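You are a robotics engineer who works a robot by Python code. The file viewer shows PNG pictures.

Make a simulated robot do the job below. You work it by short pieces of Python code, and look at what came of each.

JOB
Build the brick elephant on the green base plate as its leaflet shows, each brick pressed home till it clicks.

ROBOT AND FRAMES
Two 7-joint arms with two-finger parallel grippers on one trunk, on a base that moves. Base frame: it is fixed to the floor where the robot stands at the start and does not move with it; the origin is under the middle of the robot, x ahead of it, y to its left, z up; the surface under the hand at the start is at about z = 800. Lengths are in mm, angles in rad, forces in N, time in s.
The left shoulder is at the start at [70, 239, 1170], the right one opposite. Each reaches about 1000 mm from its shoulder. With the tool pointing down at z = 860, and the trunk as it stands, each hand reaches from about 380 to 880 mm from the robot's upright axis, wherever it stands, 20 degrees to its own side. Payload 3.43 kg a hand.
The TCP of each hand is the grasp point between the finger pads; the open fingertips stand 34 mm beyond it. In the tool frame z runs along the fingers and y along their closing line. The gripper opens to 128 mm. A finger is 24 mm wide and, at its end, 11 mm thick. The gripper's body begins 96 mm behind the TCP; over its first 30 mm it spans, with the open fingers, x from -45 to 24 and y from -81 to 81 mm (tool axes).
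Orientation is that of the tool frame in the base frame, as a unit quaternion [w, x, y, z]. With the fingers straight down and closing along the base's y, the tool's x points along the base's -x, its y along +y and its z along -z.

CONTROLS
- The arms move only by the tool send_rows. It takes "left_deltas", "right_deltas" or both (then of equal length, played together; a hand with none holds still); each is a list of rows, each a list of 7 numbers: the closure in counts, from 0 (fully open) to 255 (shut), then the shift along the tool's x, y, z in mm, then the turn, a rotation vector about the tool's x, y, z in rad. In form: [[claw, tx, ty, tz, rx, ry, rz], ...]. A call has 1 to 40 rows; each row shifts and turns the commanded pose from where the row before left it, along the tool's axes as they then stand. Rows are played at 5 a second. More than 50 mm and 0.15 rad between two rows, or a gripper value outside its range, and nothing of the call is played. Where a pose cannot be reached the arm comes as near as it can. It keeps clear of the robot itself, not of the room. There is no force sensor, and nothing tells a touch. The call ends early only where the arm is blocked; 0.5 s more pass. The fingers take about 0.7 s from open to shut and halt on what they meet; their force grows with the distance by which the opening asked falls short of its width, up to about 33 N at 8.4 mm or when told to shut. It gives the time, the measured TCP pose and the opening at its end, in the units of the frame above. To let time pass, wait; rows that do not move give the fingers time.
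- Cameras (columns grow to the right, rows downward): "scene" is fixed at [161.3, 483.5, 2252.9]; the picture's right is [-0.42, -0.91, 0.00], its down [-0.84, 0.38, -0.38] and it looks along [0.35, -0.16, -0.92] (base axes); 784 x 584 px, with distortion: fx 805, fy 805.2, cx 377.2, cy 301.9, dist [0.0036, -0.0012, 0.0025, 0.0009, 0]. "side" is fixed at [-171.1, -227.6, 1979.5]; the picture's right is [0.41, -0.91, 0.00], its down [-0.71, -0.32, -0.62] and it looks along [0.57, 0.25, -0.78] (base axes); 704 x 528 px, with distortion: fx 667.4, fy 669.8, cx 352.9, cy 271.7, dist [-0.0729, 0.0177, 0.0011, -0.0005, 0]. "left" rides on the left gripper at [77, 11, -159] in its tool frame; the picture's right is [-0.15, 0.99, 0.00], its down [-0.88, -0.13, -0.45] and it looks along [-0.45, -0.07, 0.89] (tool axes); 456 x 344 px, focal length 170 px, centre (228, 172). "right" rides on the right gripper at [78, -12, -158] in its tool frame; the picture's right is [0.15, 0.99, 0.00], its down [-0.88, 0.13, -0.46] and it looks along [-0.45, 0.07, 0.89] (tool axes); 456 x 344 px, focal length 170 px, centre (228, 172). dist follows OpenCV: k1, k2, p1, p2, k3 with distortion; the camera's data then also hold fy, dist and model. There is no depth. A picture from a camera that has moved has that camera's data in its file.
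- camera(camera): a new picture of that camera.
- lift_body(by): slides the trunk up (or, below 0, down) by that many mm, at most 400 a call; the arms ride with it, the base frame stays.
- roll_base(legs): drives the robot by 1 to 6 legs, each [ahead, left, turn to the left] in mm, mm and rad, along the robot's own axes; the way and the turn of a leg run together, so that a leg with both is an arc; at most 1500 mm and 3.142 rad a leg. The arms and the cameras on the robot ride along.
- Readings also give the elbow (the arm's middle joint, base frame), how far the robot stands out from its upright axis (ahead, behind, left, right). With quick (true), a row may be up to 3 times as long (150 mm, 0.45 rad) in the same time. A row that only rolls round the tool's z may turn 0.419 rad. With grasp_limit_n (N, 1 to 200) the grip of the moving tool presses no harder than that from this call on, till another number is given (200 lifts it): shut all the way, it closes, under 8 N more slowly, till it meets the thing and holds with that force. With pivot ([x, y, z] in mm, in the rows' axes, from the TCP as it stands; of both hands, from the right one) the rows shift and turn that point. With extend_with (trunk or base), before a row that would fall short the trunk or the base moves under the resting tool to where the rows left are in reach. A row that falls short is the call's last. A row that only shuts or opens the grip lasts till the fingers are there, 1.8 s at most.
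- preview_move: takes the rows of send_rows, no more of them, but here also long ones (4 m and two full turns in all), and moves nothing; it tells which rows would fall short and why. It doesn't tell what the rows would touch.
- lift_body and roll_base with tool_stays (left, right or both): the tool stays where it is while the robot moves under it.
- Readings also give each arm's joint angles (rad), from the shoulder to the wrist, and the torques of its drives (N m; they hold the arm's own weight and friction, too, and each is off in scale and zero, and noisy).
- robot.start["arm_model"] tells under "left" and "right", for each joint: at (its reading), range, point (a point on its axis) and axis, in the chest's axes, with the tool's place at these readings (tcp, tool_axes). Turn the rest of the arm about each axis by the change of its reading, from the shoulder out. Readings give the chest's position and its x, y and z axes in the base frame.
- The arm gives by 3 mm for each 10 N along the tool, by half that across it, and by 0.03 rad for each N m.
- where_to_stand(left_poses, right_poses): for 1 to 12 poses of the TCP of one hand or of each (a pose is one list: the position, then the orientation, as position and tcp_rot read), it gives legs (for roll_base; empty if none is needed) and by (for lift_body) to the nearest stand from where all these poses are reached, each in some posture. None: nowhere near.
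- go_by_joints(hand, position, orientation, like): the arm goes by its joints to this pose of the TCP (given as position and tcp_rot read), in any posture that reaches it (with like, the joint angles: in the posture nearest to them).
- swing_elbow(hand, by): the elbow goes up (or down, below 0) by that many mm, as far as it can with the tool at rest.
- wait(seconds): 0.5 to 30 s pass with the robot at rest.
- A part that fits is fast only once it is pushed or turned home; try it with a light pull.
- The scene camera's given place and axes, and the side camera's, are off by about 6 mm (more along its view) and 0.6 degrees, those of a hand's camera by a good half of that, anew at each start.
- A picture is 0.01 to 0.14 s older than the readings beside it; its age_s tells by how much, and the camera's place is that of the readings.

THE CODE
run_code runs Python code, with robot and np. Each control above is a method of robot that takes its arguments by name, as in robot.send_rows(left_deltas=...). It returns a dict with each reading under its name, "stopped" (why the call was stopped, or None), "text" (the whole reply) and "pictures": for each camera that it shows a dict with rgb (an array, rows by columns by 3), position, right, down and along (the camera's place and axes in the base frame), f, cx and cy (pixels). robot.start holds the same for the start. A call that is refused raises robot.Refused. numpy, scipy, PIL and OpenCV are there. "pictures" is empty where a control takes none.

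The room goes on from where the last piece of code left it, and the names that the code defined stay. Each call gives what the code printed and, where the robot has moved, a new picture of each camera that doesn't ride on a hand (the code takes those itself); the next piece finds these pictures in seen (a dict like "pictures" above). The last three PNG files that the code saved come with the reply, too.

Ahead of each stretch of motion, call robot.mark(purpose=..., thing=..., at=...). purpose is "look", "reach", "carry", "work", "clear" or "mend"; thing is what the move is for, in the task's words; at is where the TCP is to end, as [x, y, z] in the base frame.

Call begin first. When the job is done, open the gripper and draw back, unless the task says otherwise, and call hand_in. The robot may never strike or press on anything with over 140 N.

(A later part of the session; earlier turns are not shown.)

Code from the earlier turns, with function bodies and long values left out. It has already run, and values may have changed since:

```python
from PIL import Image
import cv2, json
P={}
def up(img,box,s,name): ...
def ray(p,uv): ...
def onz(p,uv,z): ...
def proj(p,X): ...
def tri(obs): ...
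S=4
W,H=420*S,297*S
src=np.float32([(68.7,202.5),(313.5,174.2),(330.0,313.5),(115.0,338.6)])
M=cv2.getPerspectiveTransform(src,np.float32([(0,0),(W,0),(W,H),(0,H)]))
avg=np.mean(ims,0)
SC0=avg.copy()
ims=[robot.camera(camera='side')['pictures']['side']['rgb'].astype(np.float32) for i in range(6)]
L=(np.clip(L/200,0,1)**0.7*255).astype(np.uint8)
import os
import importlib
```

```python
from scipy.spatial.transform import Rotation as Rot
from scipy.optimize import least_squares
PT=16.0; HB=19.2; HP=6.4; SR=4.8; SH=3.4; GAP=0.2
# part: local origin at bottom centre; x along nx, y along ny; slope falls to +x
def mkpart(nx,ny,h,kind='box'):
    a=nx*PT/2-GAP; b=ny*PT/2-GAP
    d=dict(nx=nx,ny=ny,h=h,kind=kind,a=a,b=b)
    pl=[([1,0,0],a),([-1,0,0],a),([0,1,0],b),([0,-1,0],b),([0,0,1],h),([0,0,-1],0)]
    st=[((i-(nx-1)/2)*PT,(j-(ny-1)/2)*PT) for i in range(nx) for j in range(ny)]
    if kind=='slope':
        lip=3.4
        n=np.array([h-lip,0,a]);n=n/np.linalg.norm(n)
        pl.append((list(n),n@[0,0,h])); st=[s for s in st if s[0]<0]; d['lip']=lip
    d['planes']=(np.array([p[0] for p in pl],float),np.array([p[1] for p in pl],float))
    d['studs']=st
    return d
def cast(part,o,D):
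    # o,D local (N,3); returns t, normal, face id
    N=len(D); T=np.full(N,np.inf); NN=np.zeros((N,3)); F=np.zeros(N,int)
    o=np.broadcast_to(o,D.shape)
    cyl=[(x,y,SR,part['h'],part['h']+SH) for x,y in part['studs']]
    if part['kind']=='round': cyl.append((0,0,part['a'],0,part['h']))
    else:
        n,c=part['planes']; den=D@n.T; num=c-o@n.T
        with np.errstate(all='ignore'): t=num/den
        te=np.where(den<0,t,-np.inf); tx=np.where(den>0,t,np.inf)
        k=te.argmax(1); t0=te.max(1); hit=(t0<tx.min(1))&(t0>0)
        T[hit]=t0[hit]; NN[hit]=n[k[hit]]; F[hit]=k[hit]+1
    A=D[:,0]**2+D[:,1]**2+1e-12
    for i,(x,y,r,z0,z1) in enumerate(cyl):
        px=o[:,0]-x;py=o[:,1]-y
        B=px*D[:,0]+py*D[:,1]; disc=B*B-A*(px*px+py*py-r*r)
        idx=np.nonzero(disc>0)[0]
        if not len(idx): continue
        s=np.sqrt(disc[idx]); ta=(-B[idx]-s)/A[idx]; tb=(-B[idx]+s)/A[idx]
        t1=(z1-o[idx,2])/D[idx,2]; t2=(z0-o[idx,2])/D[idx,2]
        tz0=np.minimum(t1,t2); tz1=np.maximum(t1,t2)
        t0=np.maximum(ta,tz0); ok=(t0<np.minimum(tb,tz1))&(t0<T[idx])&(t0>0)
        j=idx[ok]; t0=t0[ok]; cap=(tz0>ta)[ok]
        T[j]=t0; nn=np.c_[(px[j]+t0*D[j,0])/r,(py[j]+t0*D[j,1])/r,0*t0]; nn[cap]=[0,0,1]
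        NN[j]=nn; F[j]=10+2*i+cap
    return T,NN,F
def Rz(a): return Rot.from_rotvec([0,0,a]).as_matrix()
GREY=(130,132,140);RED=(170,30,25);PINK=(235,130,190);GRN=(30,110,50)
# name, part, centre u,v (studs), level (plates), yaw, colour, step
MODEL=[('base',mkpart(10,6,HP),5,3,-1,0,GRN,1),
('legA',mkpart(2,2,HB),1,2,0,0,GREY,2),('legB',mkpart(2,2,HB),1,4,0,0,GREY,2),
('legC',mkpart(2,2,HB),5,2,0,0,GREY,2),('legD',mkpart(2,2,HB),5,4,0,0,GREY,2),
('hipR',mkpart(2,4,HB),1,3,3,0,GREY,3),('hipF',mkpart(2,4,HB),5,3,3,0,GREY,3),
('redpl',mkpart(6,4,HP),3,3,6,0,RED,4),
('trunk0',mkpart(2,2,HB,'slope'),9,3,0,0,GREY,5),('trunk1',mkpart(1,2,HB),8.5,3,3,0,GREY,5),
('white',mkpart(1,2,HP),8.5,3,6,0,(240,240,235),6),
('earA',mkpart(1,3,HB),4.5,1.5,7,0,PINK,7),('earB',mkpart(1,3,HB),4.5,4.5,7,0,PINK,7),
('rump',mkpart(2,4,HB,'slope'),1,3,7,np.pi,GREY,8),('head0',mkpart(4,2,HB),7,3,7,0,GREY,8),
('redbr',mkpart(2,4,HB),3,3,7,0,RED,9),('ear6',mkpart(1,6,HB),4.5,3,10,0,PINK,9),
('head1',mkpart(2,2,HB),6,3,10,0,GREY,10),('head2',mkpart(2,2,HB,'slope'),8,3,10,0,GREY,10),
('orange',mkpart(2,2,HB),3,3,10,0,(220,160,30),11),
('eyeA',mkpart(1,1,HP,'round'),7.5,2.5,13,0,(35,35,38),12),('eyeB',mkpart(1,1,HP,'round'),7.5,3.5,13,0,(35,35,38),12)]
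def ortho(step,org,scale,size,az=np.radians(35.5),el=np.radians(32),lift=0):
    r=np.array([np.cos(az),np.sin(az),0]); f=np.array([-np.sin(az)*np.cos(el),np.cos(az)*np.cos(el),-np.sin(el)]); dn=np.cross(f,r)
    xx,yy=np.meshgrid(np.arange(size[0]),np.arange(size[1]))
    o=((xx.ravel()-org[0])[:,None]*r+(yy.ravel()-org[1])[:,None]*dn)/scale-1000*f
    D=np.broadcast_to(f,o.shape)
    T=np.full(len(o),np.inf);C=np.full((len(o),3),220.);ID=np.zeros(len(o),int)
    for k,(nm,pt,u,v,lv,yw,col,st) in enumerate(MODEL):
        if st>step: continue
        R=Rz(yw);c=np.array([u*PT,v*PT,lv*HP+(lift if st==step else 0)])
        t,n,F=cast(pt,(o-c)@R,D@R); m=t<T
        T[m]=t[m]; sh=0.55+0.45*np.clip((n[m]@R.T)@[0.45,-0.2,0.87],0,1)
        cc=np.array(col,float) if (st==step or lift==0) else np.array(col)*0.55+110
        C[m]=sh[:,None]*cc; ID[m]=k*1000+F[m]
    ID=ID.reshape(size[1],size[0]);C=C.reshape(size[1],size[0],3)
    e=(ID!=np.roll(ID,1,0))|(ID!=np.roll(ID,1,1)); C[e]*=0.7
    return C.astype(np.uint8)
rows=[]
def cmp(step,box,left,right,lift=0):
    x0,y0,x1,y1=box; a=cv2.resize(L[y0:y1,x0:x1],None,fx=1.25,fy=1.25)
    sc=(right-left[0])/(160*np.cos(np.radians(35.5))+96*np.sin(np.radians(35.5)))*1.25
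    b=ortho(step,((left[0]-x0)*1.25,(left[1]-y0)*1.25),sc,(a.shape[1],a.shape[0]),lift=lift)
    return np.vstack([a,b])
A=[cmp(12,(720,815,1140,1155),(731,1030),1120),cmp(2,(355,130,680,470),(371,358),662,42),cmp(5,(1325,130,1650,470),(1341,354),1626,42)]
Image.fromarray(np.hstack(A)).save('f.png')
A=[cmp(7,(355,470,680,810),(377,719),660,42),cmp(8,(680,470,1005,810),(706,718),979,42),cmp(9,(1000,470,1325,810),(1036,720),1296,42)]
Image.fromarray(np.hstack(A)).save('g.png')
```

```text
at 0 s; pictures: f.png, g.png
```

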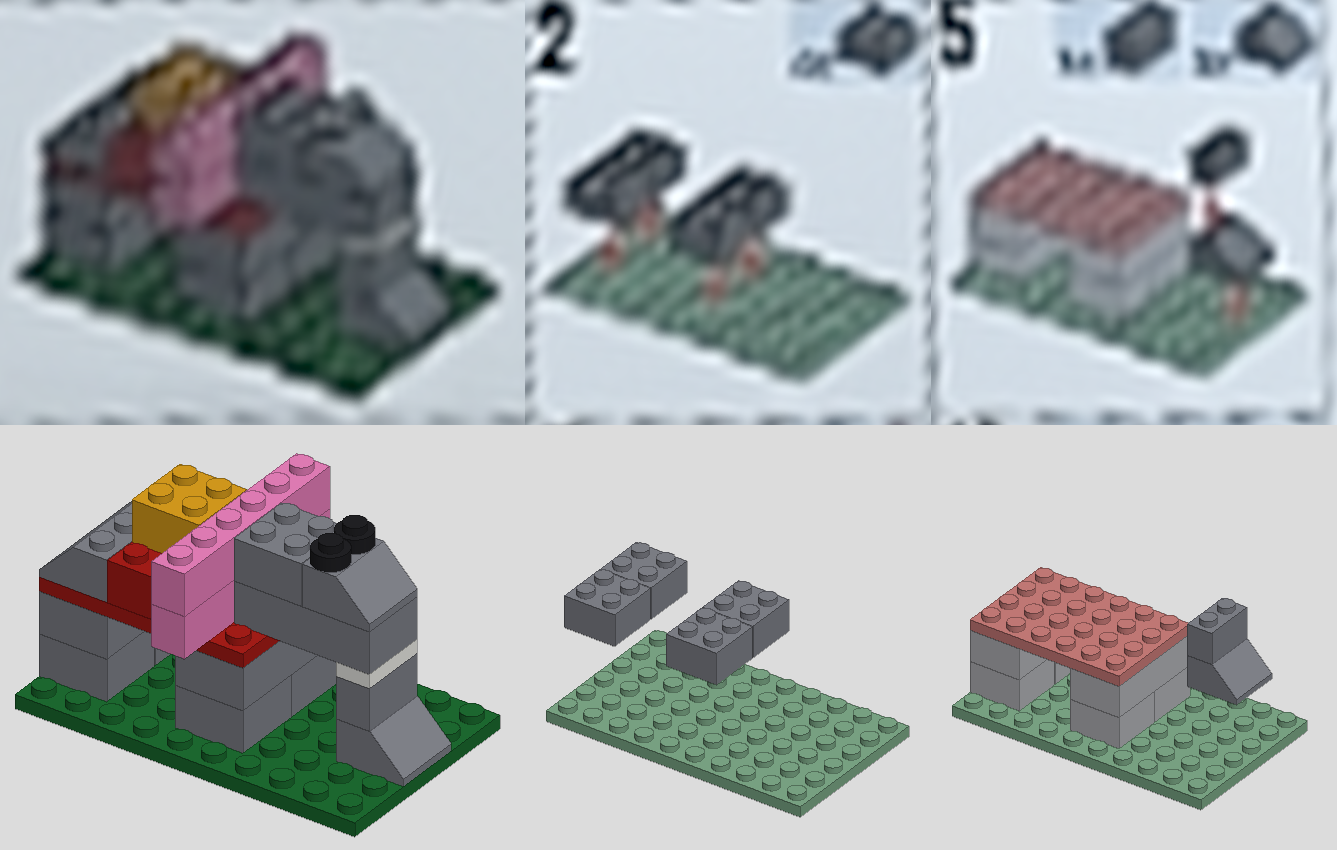

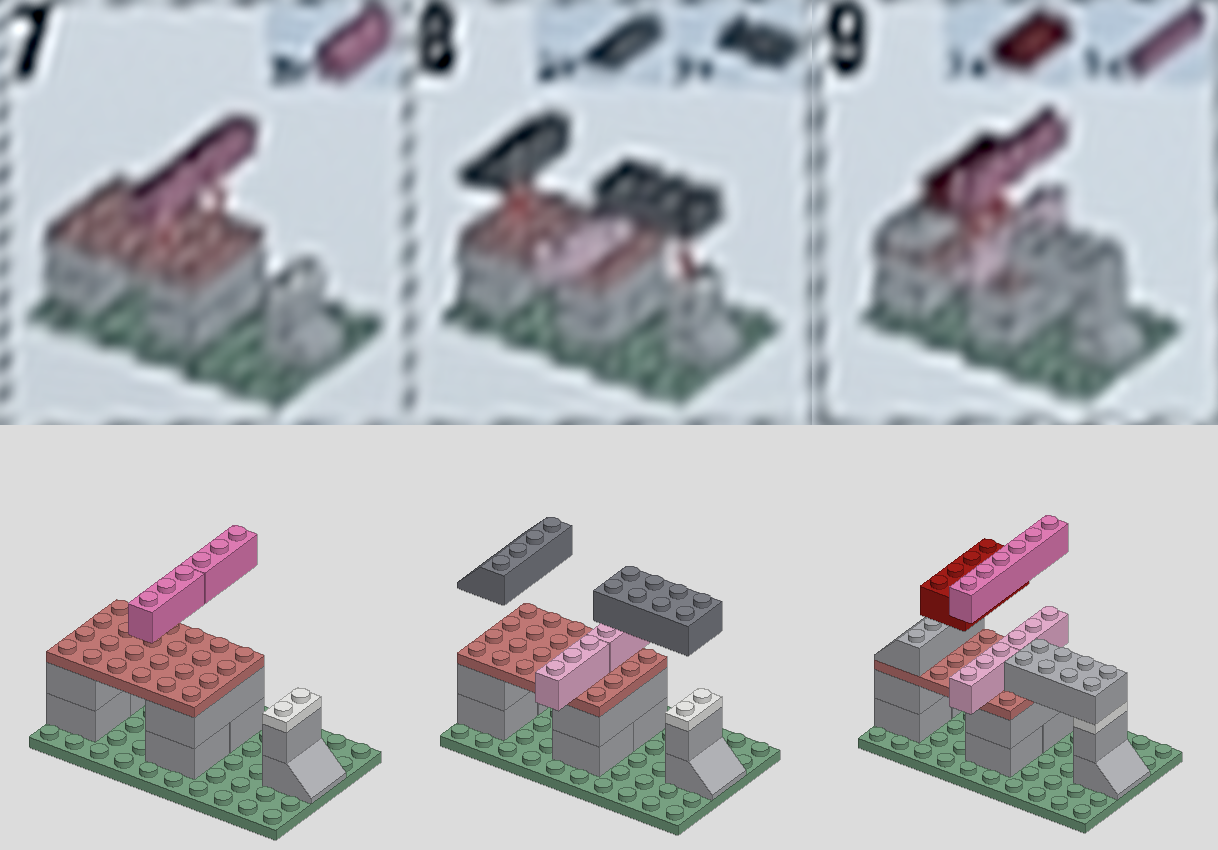

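```python
def sc(x,y): return (360+(x+0.5)/5-0.5,130+(y+0.5)/5-0.5)
def sd(x,y): return (210+(x+0.5)/4-0.5,170+(y+0.5)/4-0.5)
def hc(x,y): return ((x+0.5)/3-0.5,(y+0.5)/3-0.5)
# top-centre of parts
OB={
'g22a':dict(scene=sc(823,1184),side=sd(613,721),left=hc(320,392),right=hc(893,375)),
'g22b':dict(scene=sc(772,900),side=sd(760,583),left=hc(338,503),right=hc(818,481)),
'g22c':dict(scene=sc(211,681),side=sd(616,265),left=hc(533,617)),
'g22d':dict(scene=sc(163,363),side=sd(771,128)),
'g22e':dict(scene=sc(1035,243),right=hc(566,626)),
'orange':dict(scene=sc(147,240),side=sd(831,79)),
'redbr':dict(scene=sc(1065,1067),side=sd(809,790),left=hc(215,413),right=hc(778,359)),
'g24a':dict(scene=sc(739,762),side=sd(825,514),left=hc(350,553),right=hc(788,530)),
'g24b':dict(scene=sc(1082,766),side=sd(1007,671),left=hc(215,524),right=hc(681,462)),
'g24c':dict(scene=sc(996,546),side=sd(1093,542),left=hc(249,599),right=hc(652,547)),
'blkA':dict(scene=sc(694,1191),side=sd(556,679),left=hc(380,407),right=hc(921,401)),
'blkB':dict(scene=sc(977,678),side=sd(1013,599),left=hc(263,560),right=hc(685,509)),
'p6':dict(scene=sc(388,848),side=sd(603,398)),
'p3a':dict(scene=sc(430,698),side=sd(709,359)),
'p3b':dict(scene=sc(516,250)),
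'g12':dict(scene=sc(1040,131),side=sd(1370,388)),
'white':dict(scene=sc(921,162)),
'redpl':dict(scene=sc(768,362),right=hc(671,631)),
's24':dict(scene=sc(408,1046),side=sd(498,483)),
's22a':dict(scene=sc(371,356),side=sd(877,203)),
's22b':dict(scene=sc(826,615),side=sd(956,491)),
'pl_nr':dict(scene=sc(152,1263),side=sd(279,474),left=hc(595,435),right=hc(1083,484)),
'pl_fr':dict(side=sd(371,357),left=hc(605,520),right=hc(1031,561)),
'pl_fl':dict(side=sd(146,254),left=hc(753,515),right=hc(1160,594)),
'pl_nl':dict(side=sd(48,360),left=hc(754,428),right=hc(1217,519)),
'lfTL':dict(scene=(68.7,202.5),side=(208.5,40.3)),
'lfTR':dict(scene=(313.5,174.2),side=(336,108.3)),
}
DZ={k:21 for k in OB if not k.startswith('lf')}
DZ.update(blkA=7,blkB=7,white=8,redpl=8,pl_nr=3,pl_fr=3,pl_fl=3,pl_nl=3)
def adj(p,x):
    q=dict(p); R=Rot.from_rotvec(x[3:6]).as_matrix()
    q['position']=p['position']+x[:3]
    for k in('right','down','along'): q[k]=R@p[k]
    return q
cams=['scene','side','left','right']; names=list(OB)
X0=np.array([onz(P[list(OB[n])[0]],OB[n][list(OB[n])[0]],820 if n in DZ else 1080)[0] for n in names])
def res(x):
    C={c:adj(P[c],x[6*i:6*i+6]) for i,c in enumerate(cams)}; zt=x[24]; X=x[25:].reshape(-1,3); r=[]
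    for n,Xi in zip(names,X):
        for c,uv in OB[n].items(): r+=list((proj(C[c],Xi)[0]-uv)/0.4)
        if n in DZ: r.append((Xi[2]-zt-DZ[n])/1.5)
    for i,c in enumerate(cams):
        s=1 if i<2 else 0.55
        r+=list(x[6*i:6*i+3]/(5*s))+list(x[6*i+3:6*i+6]/(0.008*s))
    return np.array(r)
s=least_squares(res,np.r_[np.zeros(24),800,X0.ravel()],x_scale='jac',loss='soft_l1')
print(np.round(s.x[:24].reshape(4,6),4),s.x[24],np.std(res(s.x)))
CA={c:adj(P[c],s.x[6*i:6*i+6]) for i,c in enumerate(cams)}
XB=dict(zip(names,s.x[25:].reshape(-1,3)))
for n in names: print(n,np.round(XB[n],1))
print(np.linalg.norm(XB['pl_nr']-XB['pl_nl']),np.linalg.norm(XB['pl_nr']-XB['pl_fr']))
print('table front',onz(CA['scene'],[(104,471),(744,377),(654,122)],800))
print('tray',onz(CA['scene'],[(412,403),(369,169),(638,368),(575,141)],812))
print('base front',onz(CA['right'],[hc(720,160),hc(845,172),hc(950,100),hc(650,40)],250))
print('shelf box', tri([(CA['scene'],(716,77)),(CA['right'],hc(165,515))]))
```

```text
[[ 1.5266e+00 -8.1780e-01 -1.6844e+00 -4.0000e-03 -9.9000e-03  8.3000e-03]
 [-9.1080e-01 -2.2924e+00  6.5902e+00 -4.8000e-03  5.1000e-03 -2.1000e-03]
 [ 1.0810e-01 -7.5530e-01  5.2080e-01 -6.0000e-04 -2.4000e-03 -2.6000e-03]
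 [-2.8000e-01  1.9725e+00 -1.3805e+00 -7.0000e-04  1.1000e-03  9.0000e-04]] 806.3827372315964 0.566612733020751
g22a [488.4  38.2 828. ]
g22b [597.8   1.1 826.7]
g22c [769.7 158.1 827.4]
g22d [908.  115.9 827.9]
g22e [ 812.8 -235.7  827.3]
orange [963.5  97.6 827.4]
redbr [491.1 -66.6 828.7]
g24a [654.8 -14.5 826.1]
g24b [ 598.5 -135.1  827.2]
g24c [ 695.4 -151.8  827.2]
blkA [509.4  78.7 812.9]
blkB [ 653.1 -122.7  813.1]
p6 [677.2 126.  827.5]
p3a [727.9  83.  827.1]
p3b [897.1 -39.1 827.4]
g12 [ 859.3 -264.   827.7]
white [ 872.8 -218.1  814.4]
redpl [ 813.9 -114.8  813.8]
s24 [600.8 154.6 827.4]
s22a [876.7  37.  827.6]
s22b [696.2 -74.6 828.3]
pl_nr [569.2 274.6 808.3]
pl_fr [664.  263.8 809.1]
pl_fl [680.7 421.5 810.3]
pl_nl [585.8 431.2 810. ]
lfTL [1006.1  676.9 1067.2]
lfTR [ 886.8  278.2 1069.7]
157.50144180299955 95.41525271101271
table front [[ 630.1285667   812.41517159  800.        ]
 [ 307.96186434 -338.1602251   800.        ]
 [ 872.14446244 -492.41908891  800.        ]]
tray [[ 514.10000642  255.42951613  812.        ]
 [1008.71298996  122.76019235  812.        ]
 [ 402.35316269 -160.29627806  812.        ]
 [ 893.14589239 -305.29937279  812.        ]]
base front [[ 271.46830748 -120.92427741  250.        ]
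 [ 257.24287252   91.82742913  250.        ]
 [ 139.02446231  231.23176507  250.        ]
 [ 136.09503003 -255.05630008  250.        ]]
shelf box (array([1000.07561477, -937.88751438,  521.46164748]), [array([24. , 14.1]), array([10. , 11.7])])
at 0 s; pictures: none, as the robot has not moved
```

```python
AM=robot.start['arm_model']
def fk(q,side='left',full=False):
    m=AM[side]; R=np.eye(3); t=np.zeros(3); pts=[];axs=[]
    for i in range(7):
        a=np.array(m['axis'][i]);a=a/np.linalg.norm(a); p=np.array(m['point'][i])
        pts.append(R@p+t); axs.append(R@a)
        Ri=Rot.from_rotvec(a*(q[i]-m['at'][i])).as_matrix()
        t=R@(p-Ri@p)+t; R=R@Ri
    pos=R@np.array(m['tcp'])+t; Rt=R@np.array(m['tool_axes']).T
    return (pos,Rt,np.array(pts),np.array(axs)) if full else (pos,Rt)
def Rtool(yaw): return Rz(yaw)@np.diag([-1.,1,-1])
def quat(R):
    q=Rot.from_matrix(R).as_quat(); return [q[3],q[0],q[1],q[2]]
def q2R(q): return Rot.from_quat([q[1],q[2],q[3],q[0]]).as_matrix()
LO,HI=np.array(AM['left']['range']).T
def ik(pos,R,q0,it=60):
    q=np.array(q0,float)
    for k in range(it):
        p,Rt,pts,axs=fk(q,full=True)
        e=np.r_[(pos-p)/300,Rot.from_matrix(R@Rt.T).as_rotvec()]
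        J=np.r_[np.cross(axs,p-pts).T/300,axs.T]
        Ji=J.T@np.linalg.inv(J@J.T+1e-3*np.eye(6))
        g=0.02*(1/np.maximum(q-LO,0.05)-1/np.maximum(HI-q,0.05)); g[6]=0
        dq=Ji@e+(np.eye(7)-Ji@J)@g*(k<it-8)
        dq*=min(1,0.3/np.abs(dq).max()); q=q+dq; q[:6]=np.clip(q[:6],LO[:6],HI[:6])
    return q,np.linalg.norm(e[:3])*300,np.linalg.norm(e[3:])
def tochest(X,R,st):
    bx,by,h,dz=st; Rb=Rz(h)
    return Rb.T@(np.array(X)-[bx,by,0])-[5.3,2.2,1169+dz],Rb.T@R
tests=[(*XB[n][:2],845) for n in['g22a','redbr','blkA','orange','g12','white']]+[(488,38,930),(859,-264,900),(630,420,850),(620,280,850),(625,348,980)]
for st in [(40,10,-0.785,0),(40,10,-0.785,60),(45,-10,-0.7,40),(30,-40,-0.7,40),(20,-80,-0.6,40),(45,0,-0.9,40)]:
    print(st)
    for X in tests:
        p,R=tochest(X,Rtool(-0.3),st); q,e1,e2=ik(p,R,AM['left']['at'])
        print('  ',np.round(X),np.round(q,2),round(e1,1),round(e2,3),'margin',np.round(np.minimum(q-LO,HI-q)[:6].min(),2),'elbow',np.round(fk(q,full=True)[2][3]))
r=robot.where_to_stand(left_poses=[[float(v) for v in list(X)+quat(Rtool(-0.3))] for X in tests])
print(r['text'])
```

```text
(40, 10, -0.785, 0)
   [488.  38. 845.] [ 1.01  1.37 -1.37  2.51  1.22 -1.51  1.78] 55.5 0.15 margin 0.0 elbow [168. 652. -55.]
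   [491. -67. 845.] [ 1.27  1.05 -1.56  2.5   1.29 -1.54  1.94] 0.0 0.0 margin 0.02 elbow [298. 593. -69.]
   [509.  79. 845.] [ 0.89  1.54 -1.28  2.51  1.22 -1.41  1.61] 49.1 0.125 margin 0.0 elbow [107. 666. -20.]
   [963.  98. 845.] [ 1.19  1.14 -1.19  0.96  1.43 -1.51  0.29] 0.0 0.0 margin 0.5 elbow [263. 614. -63.]
   [ 859. -264.  845.] [ 1.34  0.57 -1.31  0.87  1.34 -1.55  0.76] 0.0 0.0 margin 0.45 elbow [435. 444. -74.]
   [ 873. -218.  845.] [ 1.33  0.67 -1.32  0.96  1.36 -1.55  0.75] 0.0 0.0 margin 0.46 elbow [412. 481. -74.]
   [488  38 930] [ 1.27  1.4  -1.27  2.51  1.56 -1.62  1.79] 63.6 0.195 margin 0.0 elbow [168. 655. -20.]
   [ 859 -264  900] [ 1.44  0.59 -1.36  0.9   1.4  -1.61  0.78] 0.0 0.0 margin 0.4 elbow [437. 451. -41.]
   [630 420 850] [ 0.97  2.2  -1.68  1.99  1.68 -0.9   0.22] 0.0 0.0 margin 0.36 elbow [-124.  603.  125.]
   [620 280 850] [ 0.84  2.05 -1.46  2.25  1.48 -0.95  0.73] 0.0 0.0 margin 0.27 elbow [-58. 634. 115.]
   [625 348 980] [ 1.07  2.27 -1.3   2.16  1.77 -1.31  0.39] 0.0 0.0 margin 0.29 elbow [-152.  586.  129.]
(40, 10, -0.785, 60)
   [488.  38. 845.] [ 0.87  1.32 -1.43  2.51  1.02 -1.43  1.77] 28.4 0.071 margin 0.0 elbow [173. 646. -84.]
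   [491. -67. 845.] [ 1.1   1.03 -1.56  2.43  1.12 -1.5   1.9 ] 0.0 0.0 margin 0.08 elbow [ 288.  589. -110.]
   [509.  79. 845.] [ 0.78  1.47 -1.38  2.51  1.02 -1.32  1.64] 20.5 0.048 margin 0.0 elbow [122. 662. -47.]
   [963.  98. 845.] [ 1.09  1.09 -1.17  0.89  1.42 -1.41  0.25] 0.0 0.0 margin 0.59 elbow [271. 605. -91.]
   [ 859. -264.  845.] [ 1.25  0.53 -1.26  0.79  1.28 -1.48  0.71] 0.0 0.0 margin 0.52 elbow [ 435.  428. -109.]
   [ 873. -218.  845.] [ 1.23  0.64 -1.27  0.89  1.3  -1.48  0.71] 0.0 0.0 margin 0.53 elbow [ 412.  468. -108.]
   [488  38 930] [ 1.08  1.38 -1.34  2.51  1.31 -1.54  1.78] 61.6 0.173 margin 0.0 elbow [167. 654. -44.]
   [ 859 -264  900] [ 1.34  0.57 -1.31  0.86  1.34 -1.55  0.76] 0.0 0.0 margin 0.46 elbow [435. 443. -77.]
   [630 420 850] [ 0.89  2.09 -1.79  1.94  1.63 -0.7   0.27] 0.0 0.0 margin 0.47 elbow [-85. 625. 112.]
   [620 280 850] [ 0.74  1.95 -1.54  2.19  1.34 -0.81  0.83] 0.0 0.0 margin 0.32 elbow [-20. 649.  96.]
   [625 348 980] [ 1.01  2.23 -1.44  2.16  1.68 -1.12  0.42] 0.0 0.0 margin 0.34 elbow [-132.  597.  130.]
(45, -10, -0.7, 40)
   [488.  38. 845.] [ 0.96  1.28 -1.45  2.51  1.09 -1.49  1.73] 33.5 0.087 margin 0.0 elbow [195. 639. -84.]
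   [491. -67. 845.] [ 1.19  0.97 -1.6   2.45  1.18 -1.52  1.89] 0.0 0.0 margin 0.07 elbow [315. 574. -98.]
   [509.  79. 845.] [ 0.86  1.43 -1.36  2.51  1.1  -1.39  1.58] 25.1 0.062 margin 0.0 elbow [140. 658. -54.]
   [963.  98. 845.] [ 1.16  1.01 -1.19  0.88  1.38 -1.47  0.23] 0.0 0.0 margin 0.54 elbow [304. 585. -87.]
   [ 859. -264.  845.] [ 1.29  0.46 -1.29  0.79  1.28 -1.51  0.7 ] 0.0 0.0 margin 0.5 elbow [452. 399. -98.]
   [ 873. -218.  845.] [ 1.28  0.56 -1.3   0.88  1.31 -1.51  0.7 ] 0.0 0.0 margin 0.5 elbow [432. 440. -98.]
   [488  38 930] [ 1.2   1.32 -1.37  2.51  1.4  -1.58  1.75] 58.2 0.17 margin 0.0 elbow [196. 646. -41.]
   [ 859 -264  900] [ 1.38  0.49 -1.33  0.85  1.35 -1.57  0.74] 0.0 0.0 margin 0.44 elbow [453. 411. -65.]
   [630 420 850] [ 0.9   2.06 -1.67  1.94  1.64 -0.82  0.24] 0.0 0.0 margin 0.5 elbow [-73. 631. 106.]
   [620 280 850] [ 0.78  1.91 -1.44  2.19  1.39 -0.92  0.76] 0.0 0.0 margin 0.32 elbow [-12. 653.  85.]
   [625 348 980] [ 1.    2.16 -1.32  2.14  1.71 -1.21  0.4 ] 0.0 0.0 margin 0.37 elbow [-109.  612.  122.]
(30, -40, -0.7, 40)
   [488.  38. 845.] [ 0.88  1.39 -1.38  2.51  1.09 -1.42  1.62] 28.8 0.072 margin 0.0 elbow [153. 654. -63.]
   [491. -67. 845.] [ 1.13  1.07 -1.54  2.46  1.17 -1.51  1.8 ] 0.0 0.0 margin 0.05 elbow [277. 600. -96.]
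   [509.  79. 845.] [ 0.8   1.53 -1.33  2.51  1.11 -1.31  1.47] 13.7 0.033 margin 0.0 elbow [105. 665. -26.]
   [963.  98. 845.] [ 1.17  1.   -1.16  0.76  1.37 -1.47  0.12] 0.0 0.0 margin 0.54 elbow [307. 583. -87.]
   [ 859. -264.  845.] [ 1.29  0.51 -1.28  0.81  1.29 -1.51  0.67] 0.0 0.0 margin 0.5 elbow [442. 421. -98.]
   [ 873. -218.  845.] [ 1.27  0.61 -1.29  0.89  1.31 -1.5   0.65] 0.0 0.0 margin 0.5 elbow [422. 458. -97.]
   [488  38 930] [ 1.09  1.45 -1.26  2.51  1.4  -1.55  1.61] 54.0 0.154 margin 0.0 elbow [145. 660. -28.]
   [ 859 -264  900] [ 1.37  0.54 -1.33  0.87  1.36 -1.57  0.71] 0.0 0.0 margin 0.44 elbow [443. 433. -65.]
   [630 420 850] [ 0.96  2.06 -1.71  1.84  1.7  -0.85  0.11] 0.0 0.0 margin 0.51 elbow [-78. 632.  96.]
   [620 280 850] [ 0.8   1.94 -1.48  2.12  1.46 -0.9   0.63] 0.0 0.0 margin 0.4 elbow [-22. 650.  90.]
   [625 348 980] [ 1.02  2.16 -1.35  2.05  1.73 -1.22  0.29] 0.0 0.0 margin 0.4 elbow [-112.  611.  119.]
(20, -80, -0.6, 40)
   [488.  38. 845.] [ 0.91  1.38 -1.37  2.51  1.13 -1.42  1.47] 6.4 0.016 margin 0.0 elbow [159. 653. -63.]
   [491. -67. 845.] [ 1.14  1.07 -1.53  2.43  1.18 -1.51  1.67] 0.0 0.0 margin 0.08 elbow [281. 598. -95.]
   [509.  79. 845.] [ 0.84  1.51 -1.32  2.48  1.16 -1.32  1.32] 0.0 0.0 margin 0.03 elbow [114. 664. -31.]
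   [963.  98. 845.] [ 1.25  0.8  -1.1   0.45  1.26 -1.47 -0.08] 0.0 0.0 margin 0.42 elbow [374. 524. -86.]
   [ 859. -264.  845.] [ 1.3   0.4  -1.26  0.7   1.26 -1.51  0.57] 0.0 0.0 margin 0.5 elbow [460. 379. -97.]
   [ 873. -218.  845.] [ 1.29  0.5  -1.27  0.78  1.28 -1.51  0.55] 0.0 0.0 margin 0.5 elbow [444. 417. -98.]
   [488  38 930] [ 1.11  1.43 -1.27  2.51  1.41 -1.55  1.47] 32.2 0.092 margin 0.0 elbow [153. 658. -31.]
   [ 859 -264  900] [ 1.38  0.44 -1.31  0.77  1.33 -1.57  0.61] 0.0 0.0 margin 0.44 elbow [461. 393. -65.]
   [630 420 850] [ 0.94  1.95 -1.61  1.72  1.73 -0.93  0.02] 0.0 0.0 margin 0.62 elbow [-38. 649.  74.]
   [620 280 850] [ 0.82  1.85 -1.4   2.02  1.5  -0.99  0.51] 0.0 0.0 margin 0.5 elbow [  6. 659.  64.]
   [625 348 980] [ 0.98  2.04 -1.27  1.94  1.73 -1.27  0.22] 0.0 0.0 margin 0.53 elbow [-67. 635. 100.]
(45, 0, -0.9, 40)
   [488.  38. 845.] [ 0.74  1.55 -1.38  2.51  0.98 -1.33  1.82] 75.6 0.178 margin 0.0 elbow [ 99. 666. -26.]
   [491. -67. 845.] [ 1.03  1.21 -1.48  2.51  1.12 -1.5   1.96] 16.1 0.043 margin 0.0 elbow [224. 627. -90.]
   [509.  79. 845.] [ 0.68  1.7  -1.39  2.51  0.97 -1.17  1.69] 63.2 0.138 margin 0.0 elbow [ 54. 667.  24.]
   [963.  98. 845.] [ 1.01  1.33 -1.19  1.04  1.54 -1.37  0.29] 0.0 0.0 margin 0.64 elbow [185. 647. -59.]
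   [ 859. -264.  845.] [ 1.24  0.79 -1.3   1.06  1.35 -1.49  0.84] 0.0 0.0 margin 0.52 elbow [375. 521. -95.]
   [ 873. -218.  845.] [ 1.22  0.89 -1.29  1.12  1.37 -1.48  0.81] 0.0 0.0 margin 0.52 elbow [346. 550. -92.]
   [488  38 930] [ 0.91  1.66 -1.18  2.51  1.34 -1.42  1.75] 103.2 0.271 margin 0.0 elbow [ 66. 668.  16.]
   [ 859 -264  900] [ 1.34  0.82 -1.34  1.11  1.4  -1.56  0.87] 0.0 0.0 margin 0.45 elbow [375. 530. -63.]
   [630 420 850] [ 0.94  2.26 -1.92  1.93  1.74 -0.67  0.11] 0.0 0.0 margin 0.31 elbow [-142.  588.  138.]
   [620 280 850] [ 0.78  2.13 -1.7   2.21  1.4  -0.69  0.73] 0.0 0.0 margin 0.3 elbow [-80. 618. 140.]
   [625 348 980] [ 1.11  2.42 -1.53  2.15  1.72 -1.17  0.3 ] 0.0 0.0 margin 0.14 elbow [-205.  544.  134.]
legs: [[75.0, -75.0, 0.0], [0.0, 0.0, -1.047]]
by: -400.0
at 0 s; pictures: scene, side
```

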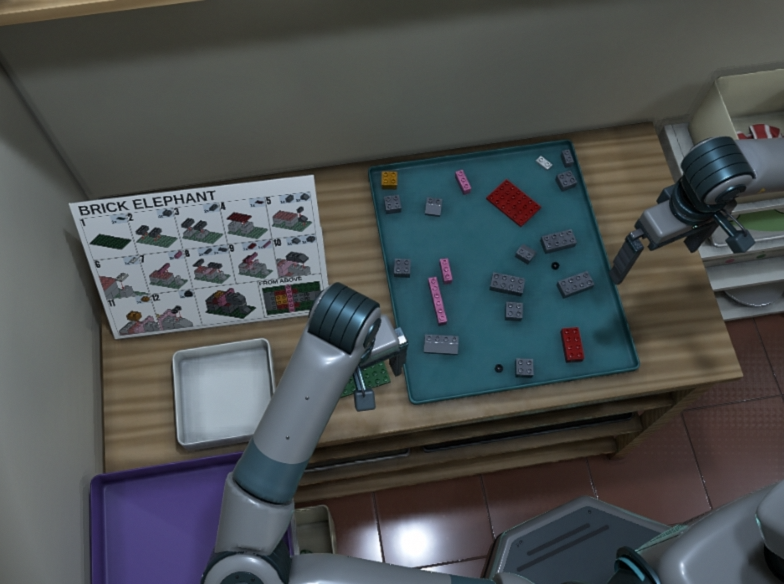

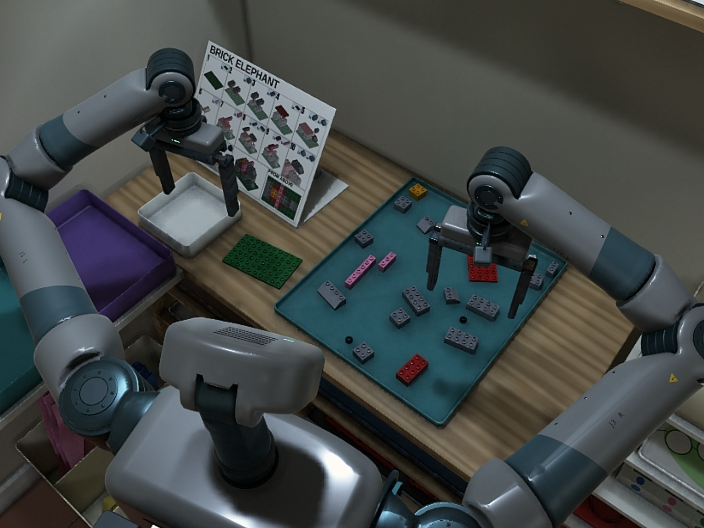

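```python
S0=np.array([65.5,238.4,0.8])
for q4 in [0.05,0.2,0.3,0.4,0.5,0.6,0.8,2.2,2.3,2.4,2.45,2.51]:
    q=np.array(AM['left']['at']);q[3]=q4
    print(q4,np.linalg.norm(fk(q,full=True)[2][5]-S0).round(1),end='; ')
print()
best=[]
W=np.array([(488,38,845),(488,38,900),(491,-67,900),(509,79,900),(963,98,841),(859,-264,845),(873,-218,841)])+[0,0,236]
for dz in [0,40,80,120,160]:
    b=None
    for sx in range(140,300,5):
        for sy in range(0,260,5):
            d=np.linalg.norm(W-[sx,sy,1170+dz],axis=1)
            m=min(d.min()-312,762-d.max())
            if b is None or m>b[0]: b=(m,sx,sy,d.round())
    print(dz,b)
```

```text
0.05 766.5; 0.2 767.9; 0.3 766.4; 0.4 763.0; 0.5 757.8; 0.6 750.7; 0.8 731.0; 2.2 413.4; 2.3 381.4; 2.4 348.7; 2.45 332.1; 2.51 312.1; 
0 (np.float64(-9.231111241594022), 200, 125, array([314., 303., 350., 314., 769., 770., 761.]))
40 (np.float64(-8.20895339065703), 205, 120, array([322., 304., 350., 316., 770., 769., 760.]))
80 (np.float64(-6.297530268399669), 215, 115, array([330., 306., 350., 317., 768., 766., 757.]))
120 (np.float64(-1.8242433716006872), 230, 115, array([341., 310., 353., 321., 764., 764., 755.]))
160 (np.float64(3.37913691301776), 250, 110, array([352., 315., 356., 325., 757., 757., 748.]))
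at 0 s; pictures: none, as the robot has not moved
```

```python
for z in (700,850,1000,1080):
    print(z,[np.round(onz(CA['right'],hc(*uv),z)[0,:2]) for uv in [(165,515),(305,450),(355,440),(275,218)]], [np.round(onz(CA['scene'],uv,z)[0,:2]) for uv in [(716,77),(690,135),(727,318),(665,125)]])
up(SC0.astype(np.uint8),(560,30,784,400),3,'a.png')
```

```text
700 [array([ 816., -779.]), array([ 697., -582.]), array([ 675., -521.]), array([ 449., -566.])] [array([ 971., -763.]), array([ 856., -616.]), array([ 440., -436.]), array([ 903., -578.])]
850 [array([ 716., -619.]), array([ 627., -473.]), array([ 611., -427.]), array([ 443., -461.])] [array([ 893., -642.]), array([ 789., -510.]), array([ 413., -347.]), array([ 832., -476.])]
1000 [array([ 615., -460.]), array([ 558., -364.]), array([ 547., -334.]), array([ 436., -356.])] [array([ 815., -522.]), array([ 722., -403.]), array([ 386., -258.]), array([ 760., -373.])]
1080 [array([ 562., -375.]), array([ 520., -306.]), array([ 513., -284.]), array([ 433., -300.])] [array([ 773., -458.]), array([ 686., -347.]), array([ 372., -211.]), array([ 722., -318.])]
at 0 s; pictures: a.png
```

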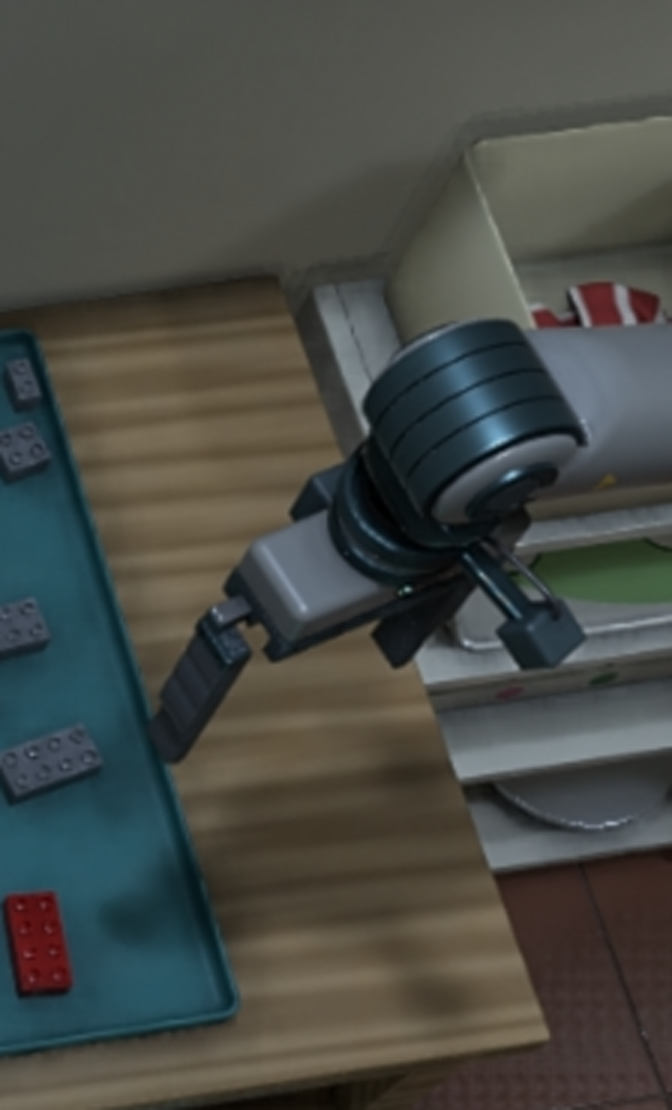

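```python
LOG=[]   # all left pictures with readings
def snap(tag='',n=3,cam='left'):
    rs=[robot.camera(camera=cam) for i in range(n)]
    p=dict(rs[-1]['pictures'][cam]); p['img']=np.mean([r['pictures'][cam]['rgb'].astype(np.float32) for r in rs],0)
    p['tag']=tag; p['r']={k:v for k,v in rs[-1].items() if k not in('pictures','text')}
    if cam=='left': LOG.append(p)
    return p
p0=snap('start'); print(p0['r'])
th=-0.76; V=np.array([[np.sin(th),-(1-np.cos(th))],[1-np.cos(th),np.sin(th)]])/th
leg=np.linalg.solve(V,[38,0]); print(leg)
robot.mark(purpose='reach',thing='grey 2x2 brick',at=[598,1,848])
r=robot.roll_base(legs=[[float(leg[0]),float(leg[1]),th]])
print(r['text'])
p1=snap('after roll'); print({k:v for k,v in p1.items() if k not in('rgb','img')})
up(p1['img'].astype(np.uint8),(0,0,456,344),3,'a.png')
```

```text
{'stopped': None, 'taken': ''}
[36.15307982 14.44      ]
clock: 2.3
left_position: [662.6, -78.8, 1139.2]
left_tcp_rot: [-0.001, 0.375, 0.927, 0.001]
left_opening: 128.2
left_joint angles: [1.761, 1.073, -1.223, 1.929, 1.857, -2.012, 0.935]
left_joint torques: [16.3, -1.63, 7.93, -2.92, -0.13, -0.01, 0.03]
left_elbow: [665.6, 225.6, 1222.6]
right_position: [296.7, -454.0, 1127.5]
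right_tcp_rot: [0.0, 0.376, 0.927, 0.0]
right_opening: 128.0
right_joint angles: [1.726, 0.592, -1.201, 1.986, -1.253, 1.925, -1.665]
right_joint torques: [24.73, -1.4, 7.12, -4.08, -0.04, 0.25, 0.05]
right_elbow: [36.4, -630.2, 1238.9]
trunk travel left (down, up): [-650.0, 290.0]
robot x, y, heading: [40.4, -1.5, -0.769]
stands out: [561.0, 299.0, 683.0, 531.0]
chest position: [41.1, -3.4, 1169.0]
chest axes: [[0.718, -0.6961, -0.004], [0.6961, 0.718, -0.0004], [0.0031, -0.0025, 1.0]]
{'position': array([ 615.8,  -18.9, 1297.4]), 'right': array([ 7.943e-01,  6.075e-01, -5.000e-04]), 'down': array([ 0.5416, -0.7078,  0.4534]), 'along': array([ 0.2751, -0.3605, -0.8913]), 'f': 169.8, 'cx': 228.0, 'cy': 172.0, 'age_s': 0.03, 'tag': 'after roll', 'r': {'stopped': None, 'taken': ''}}
at 2 s; pictures: scene, side, a.png
```

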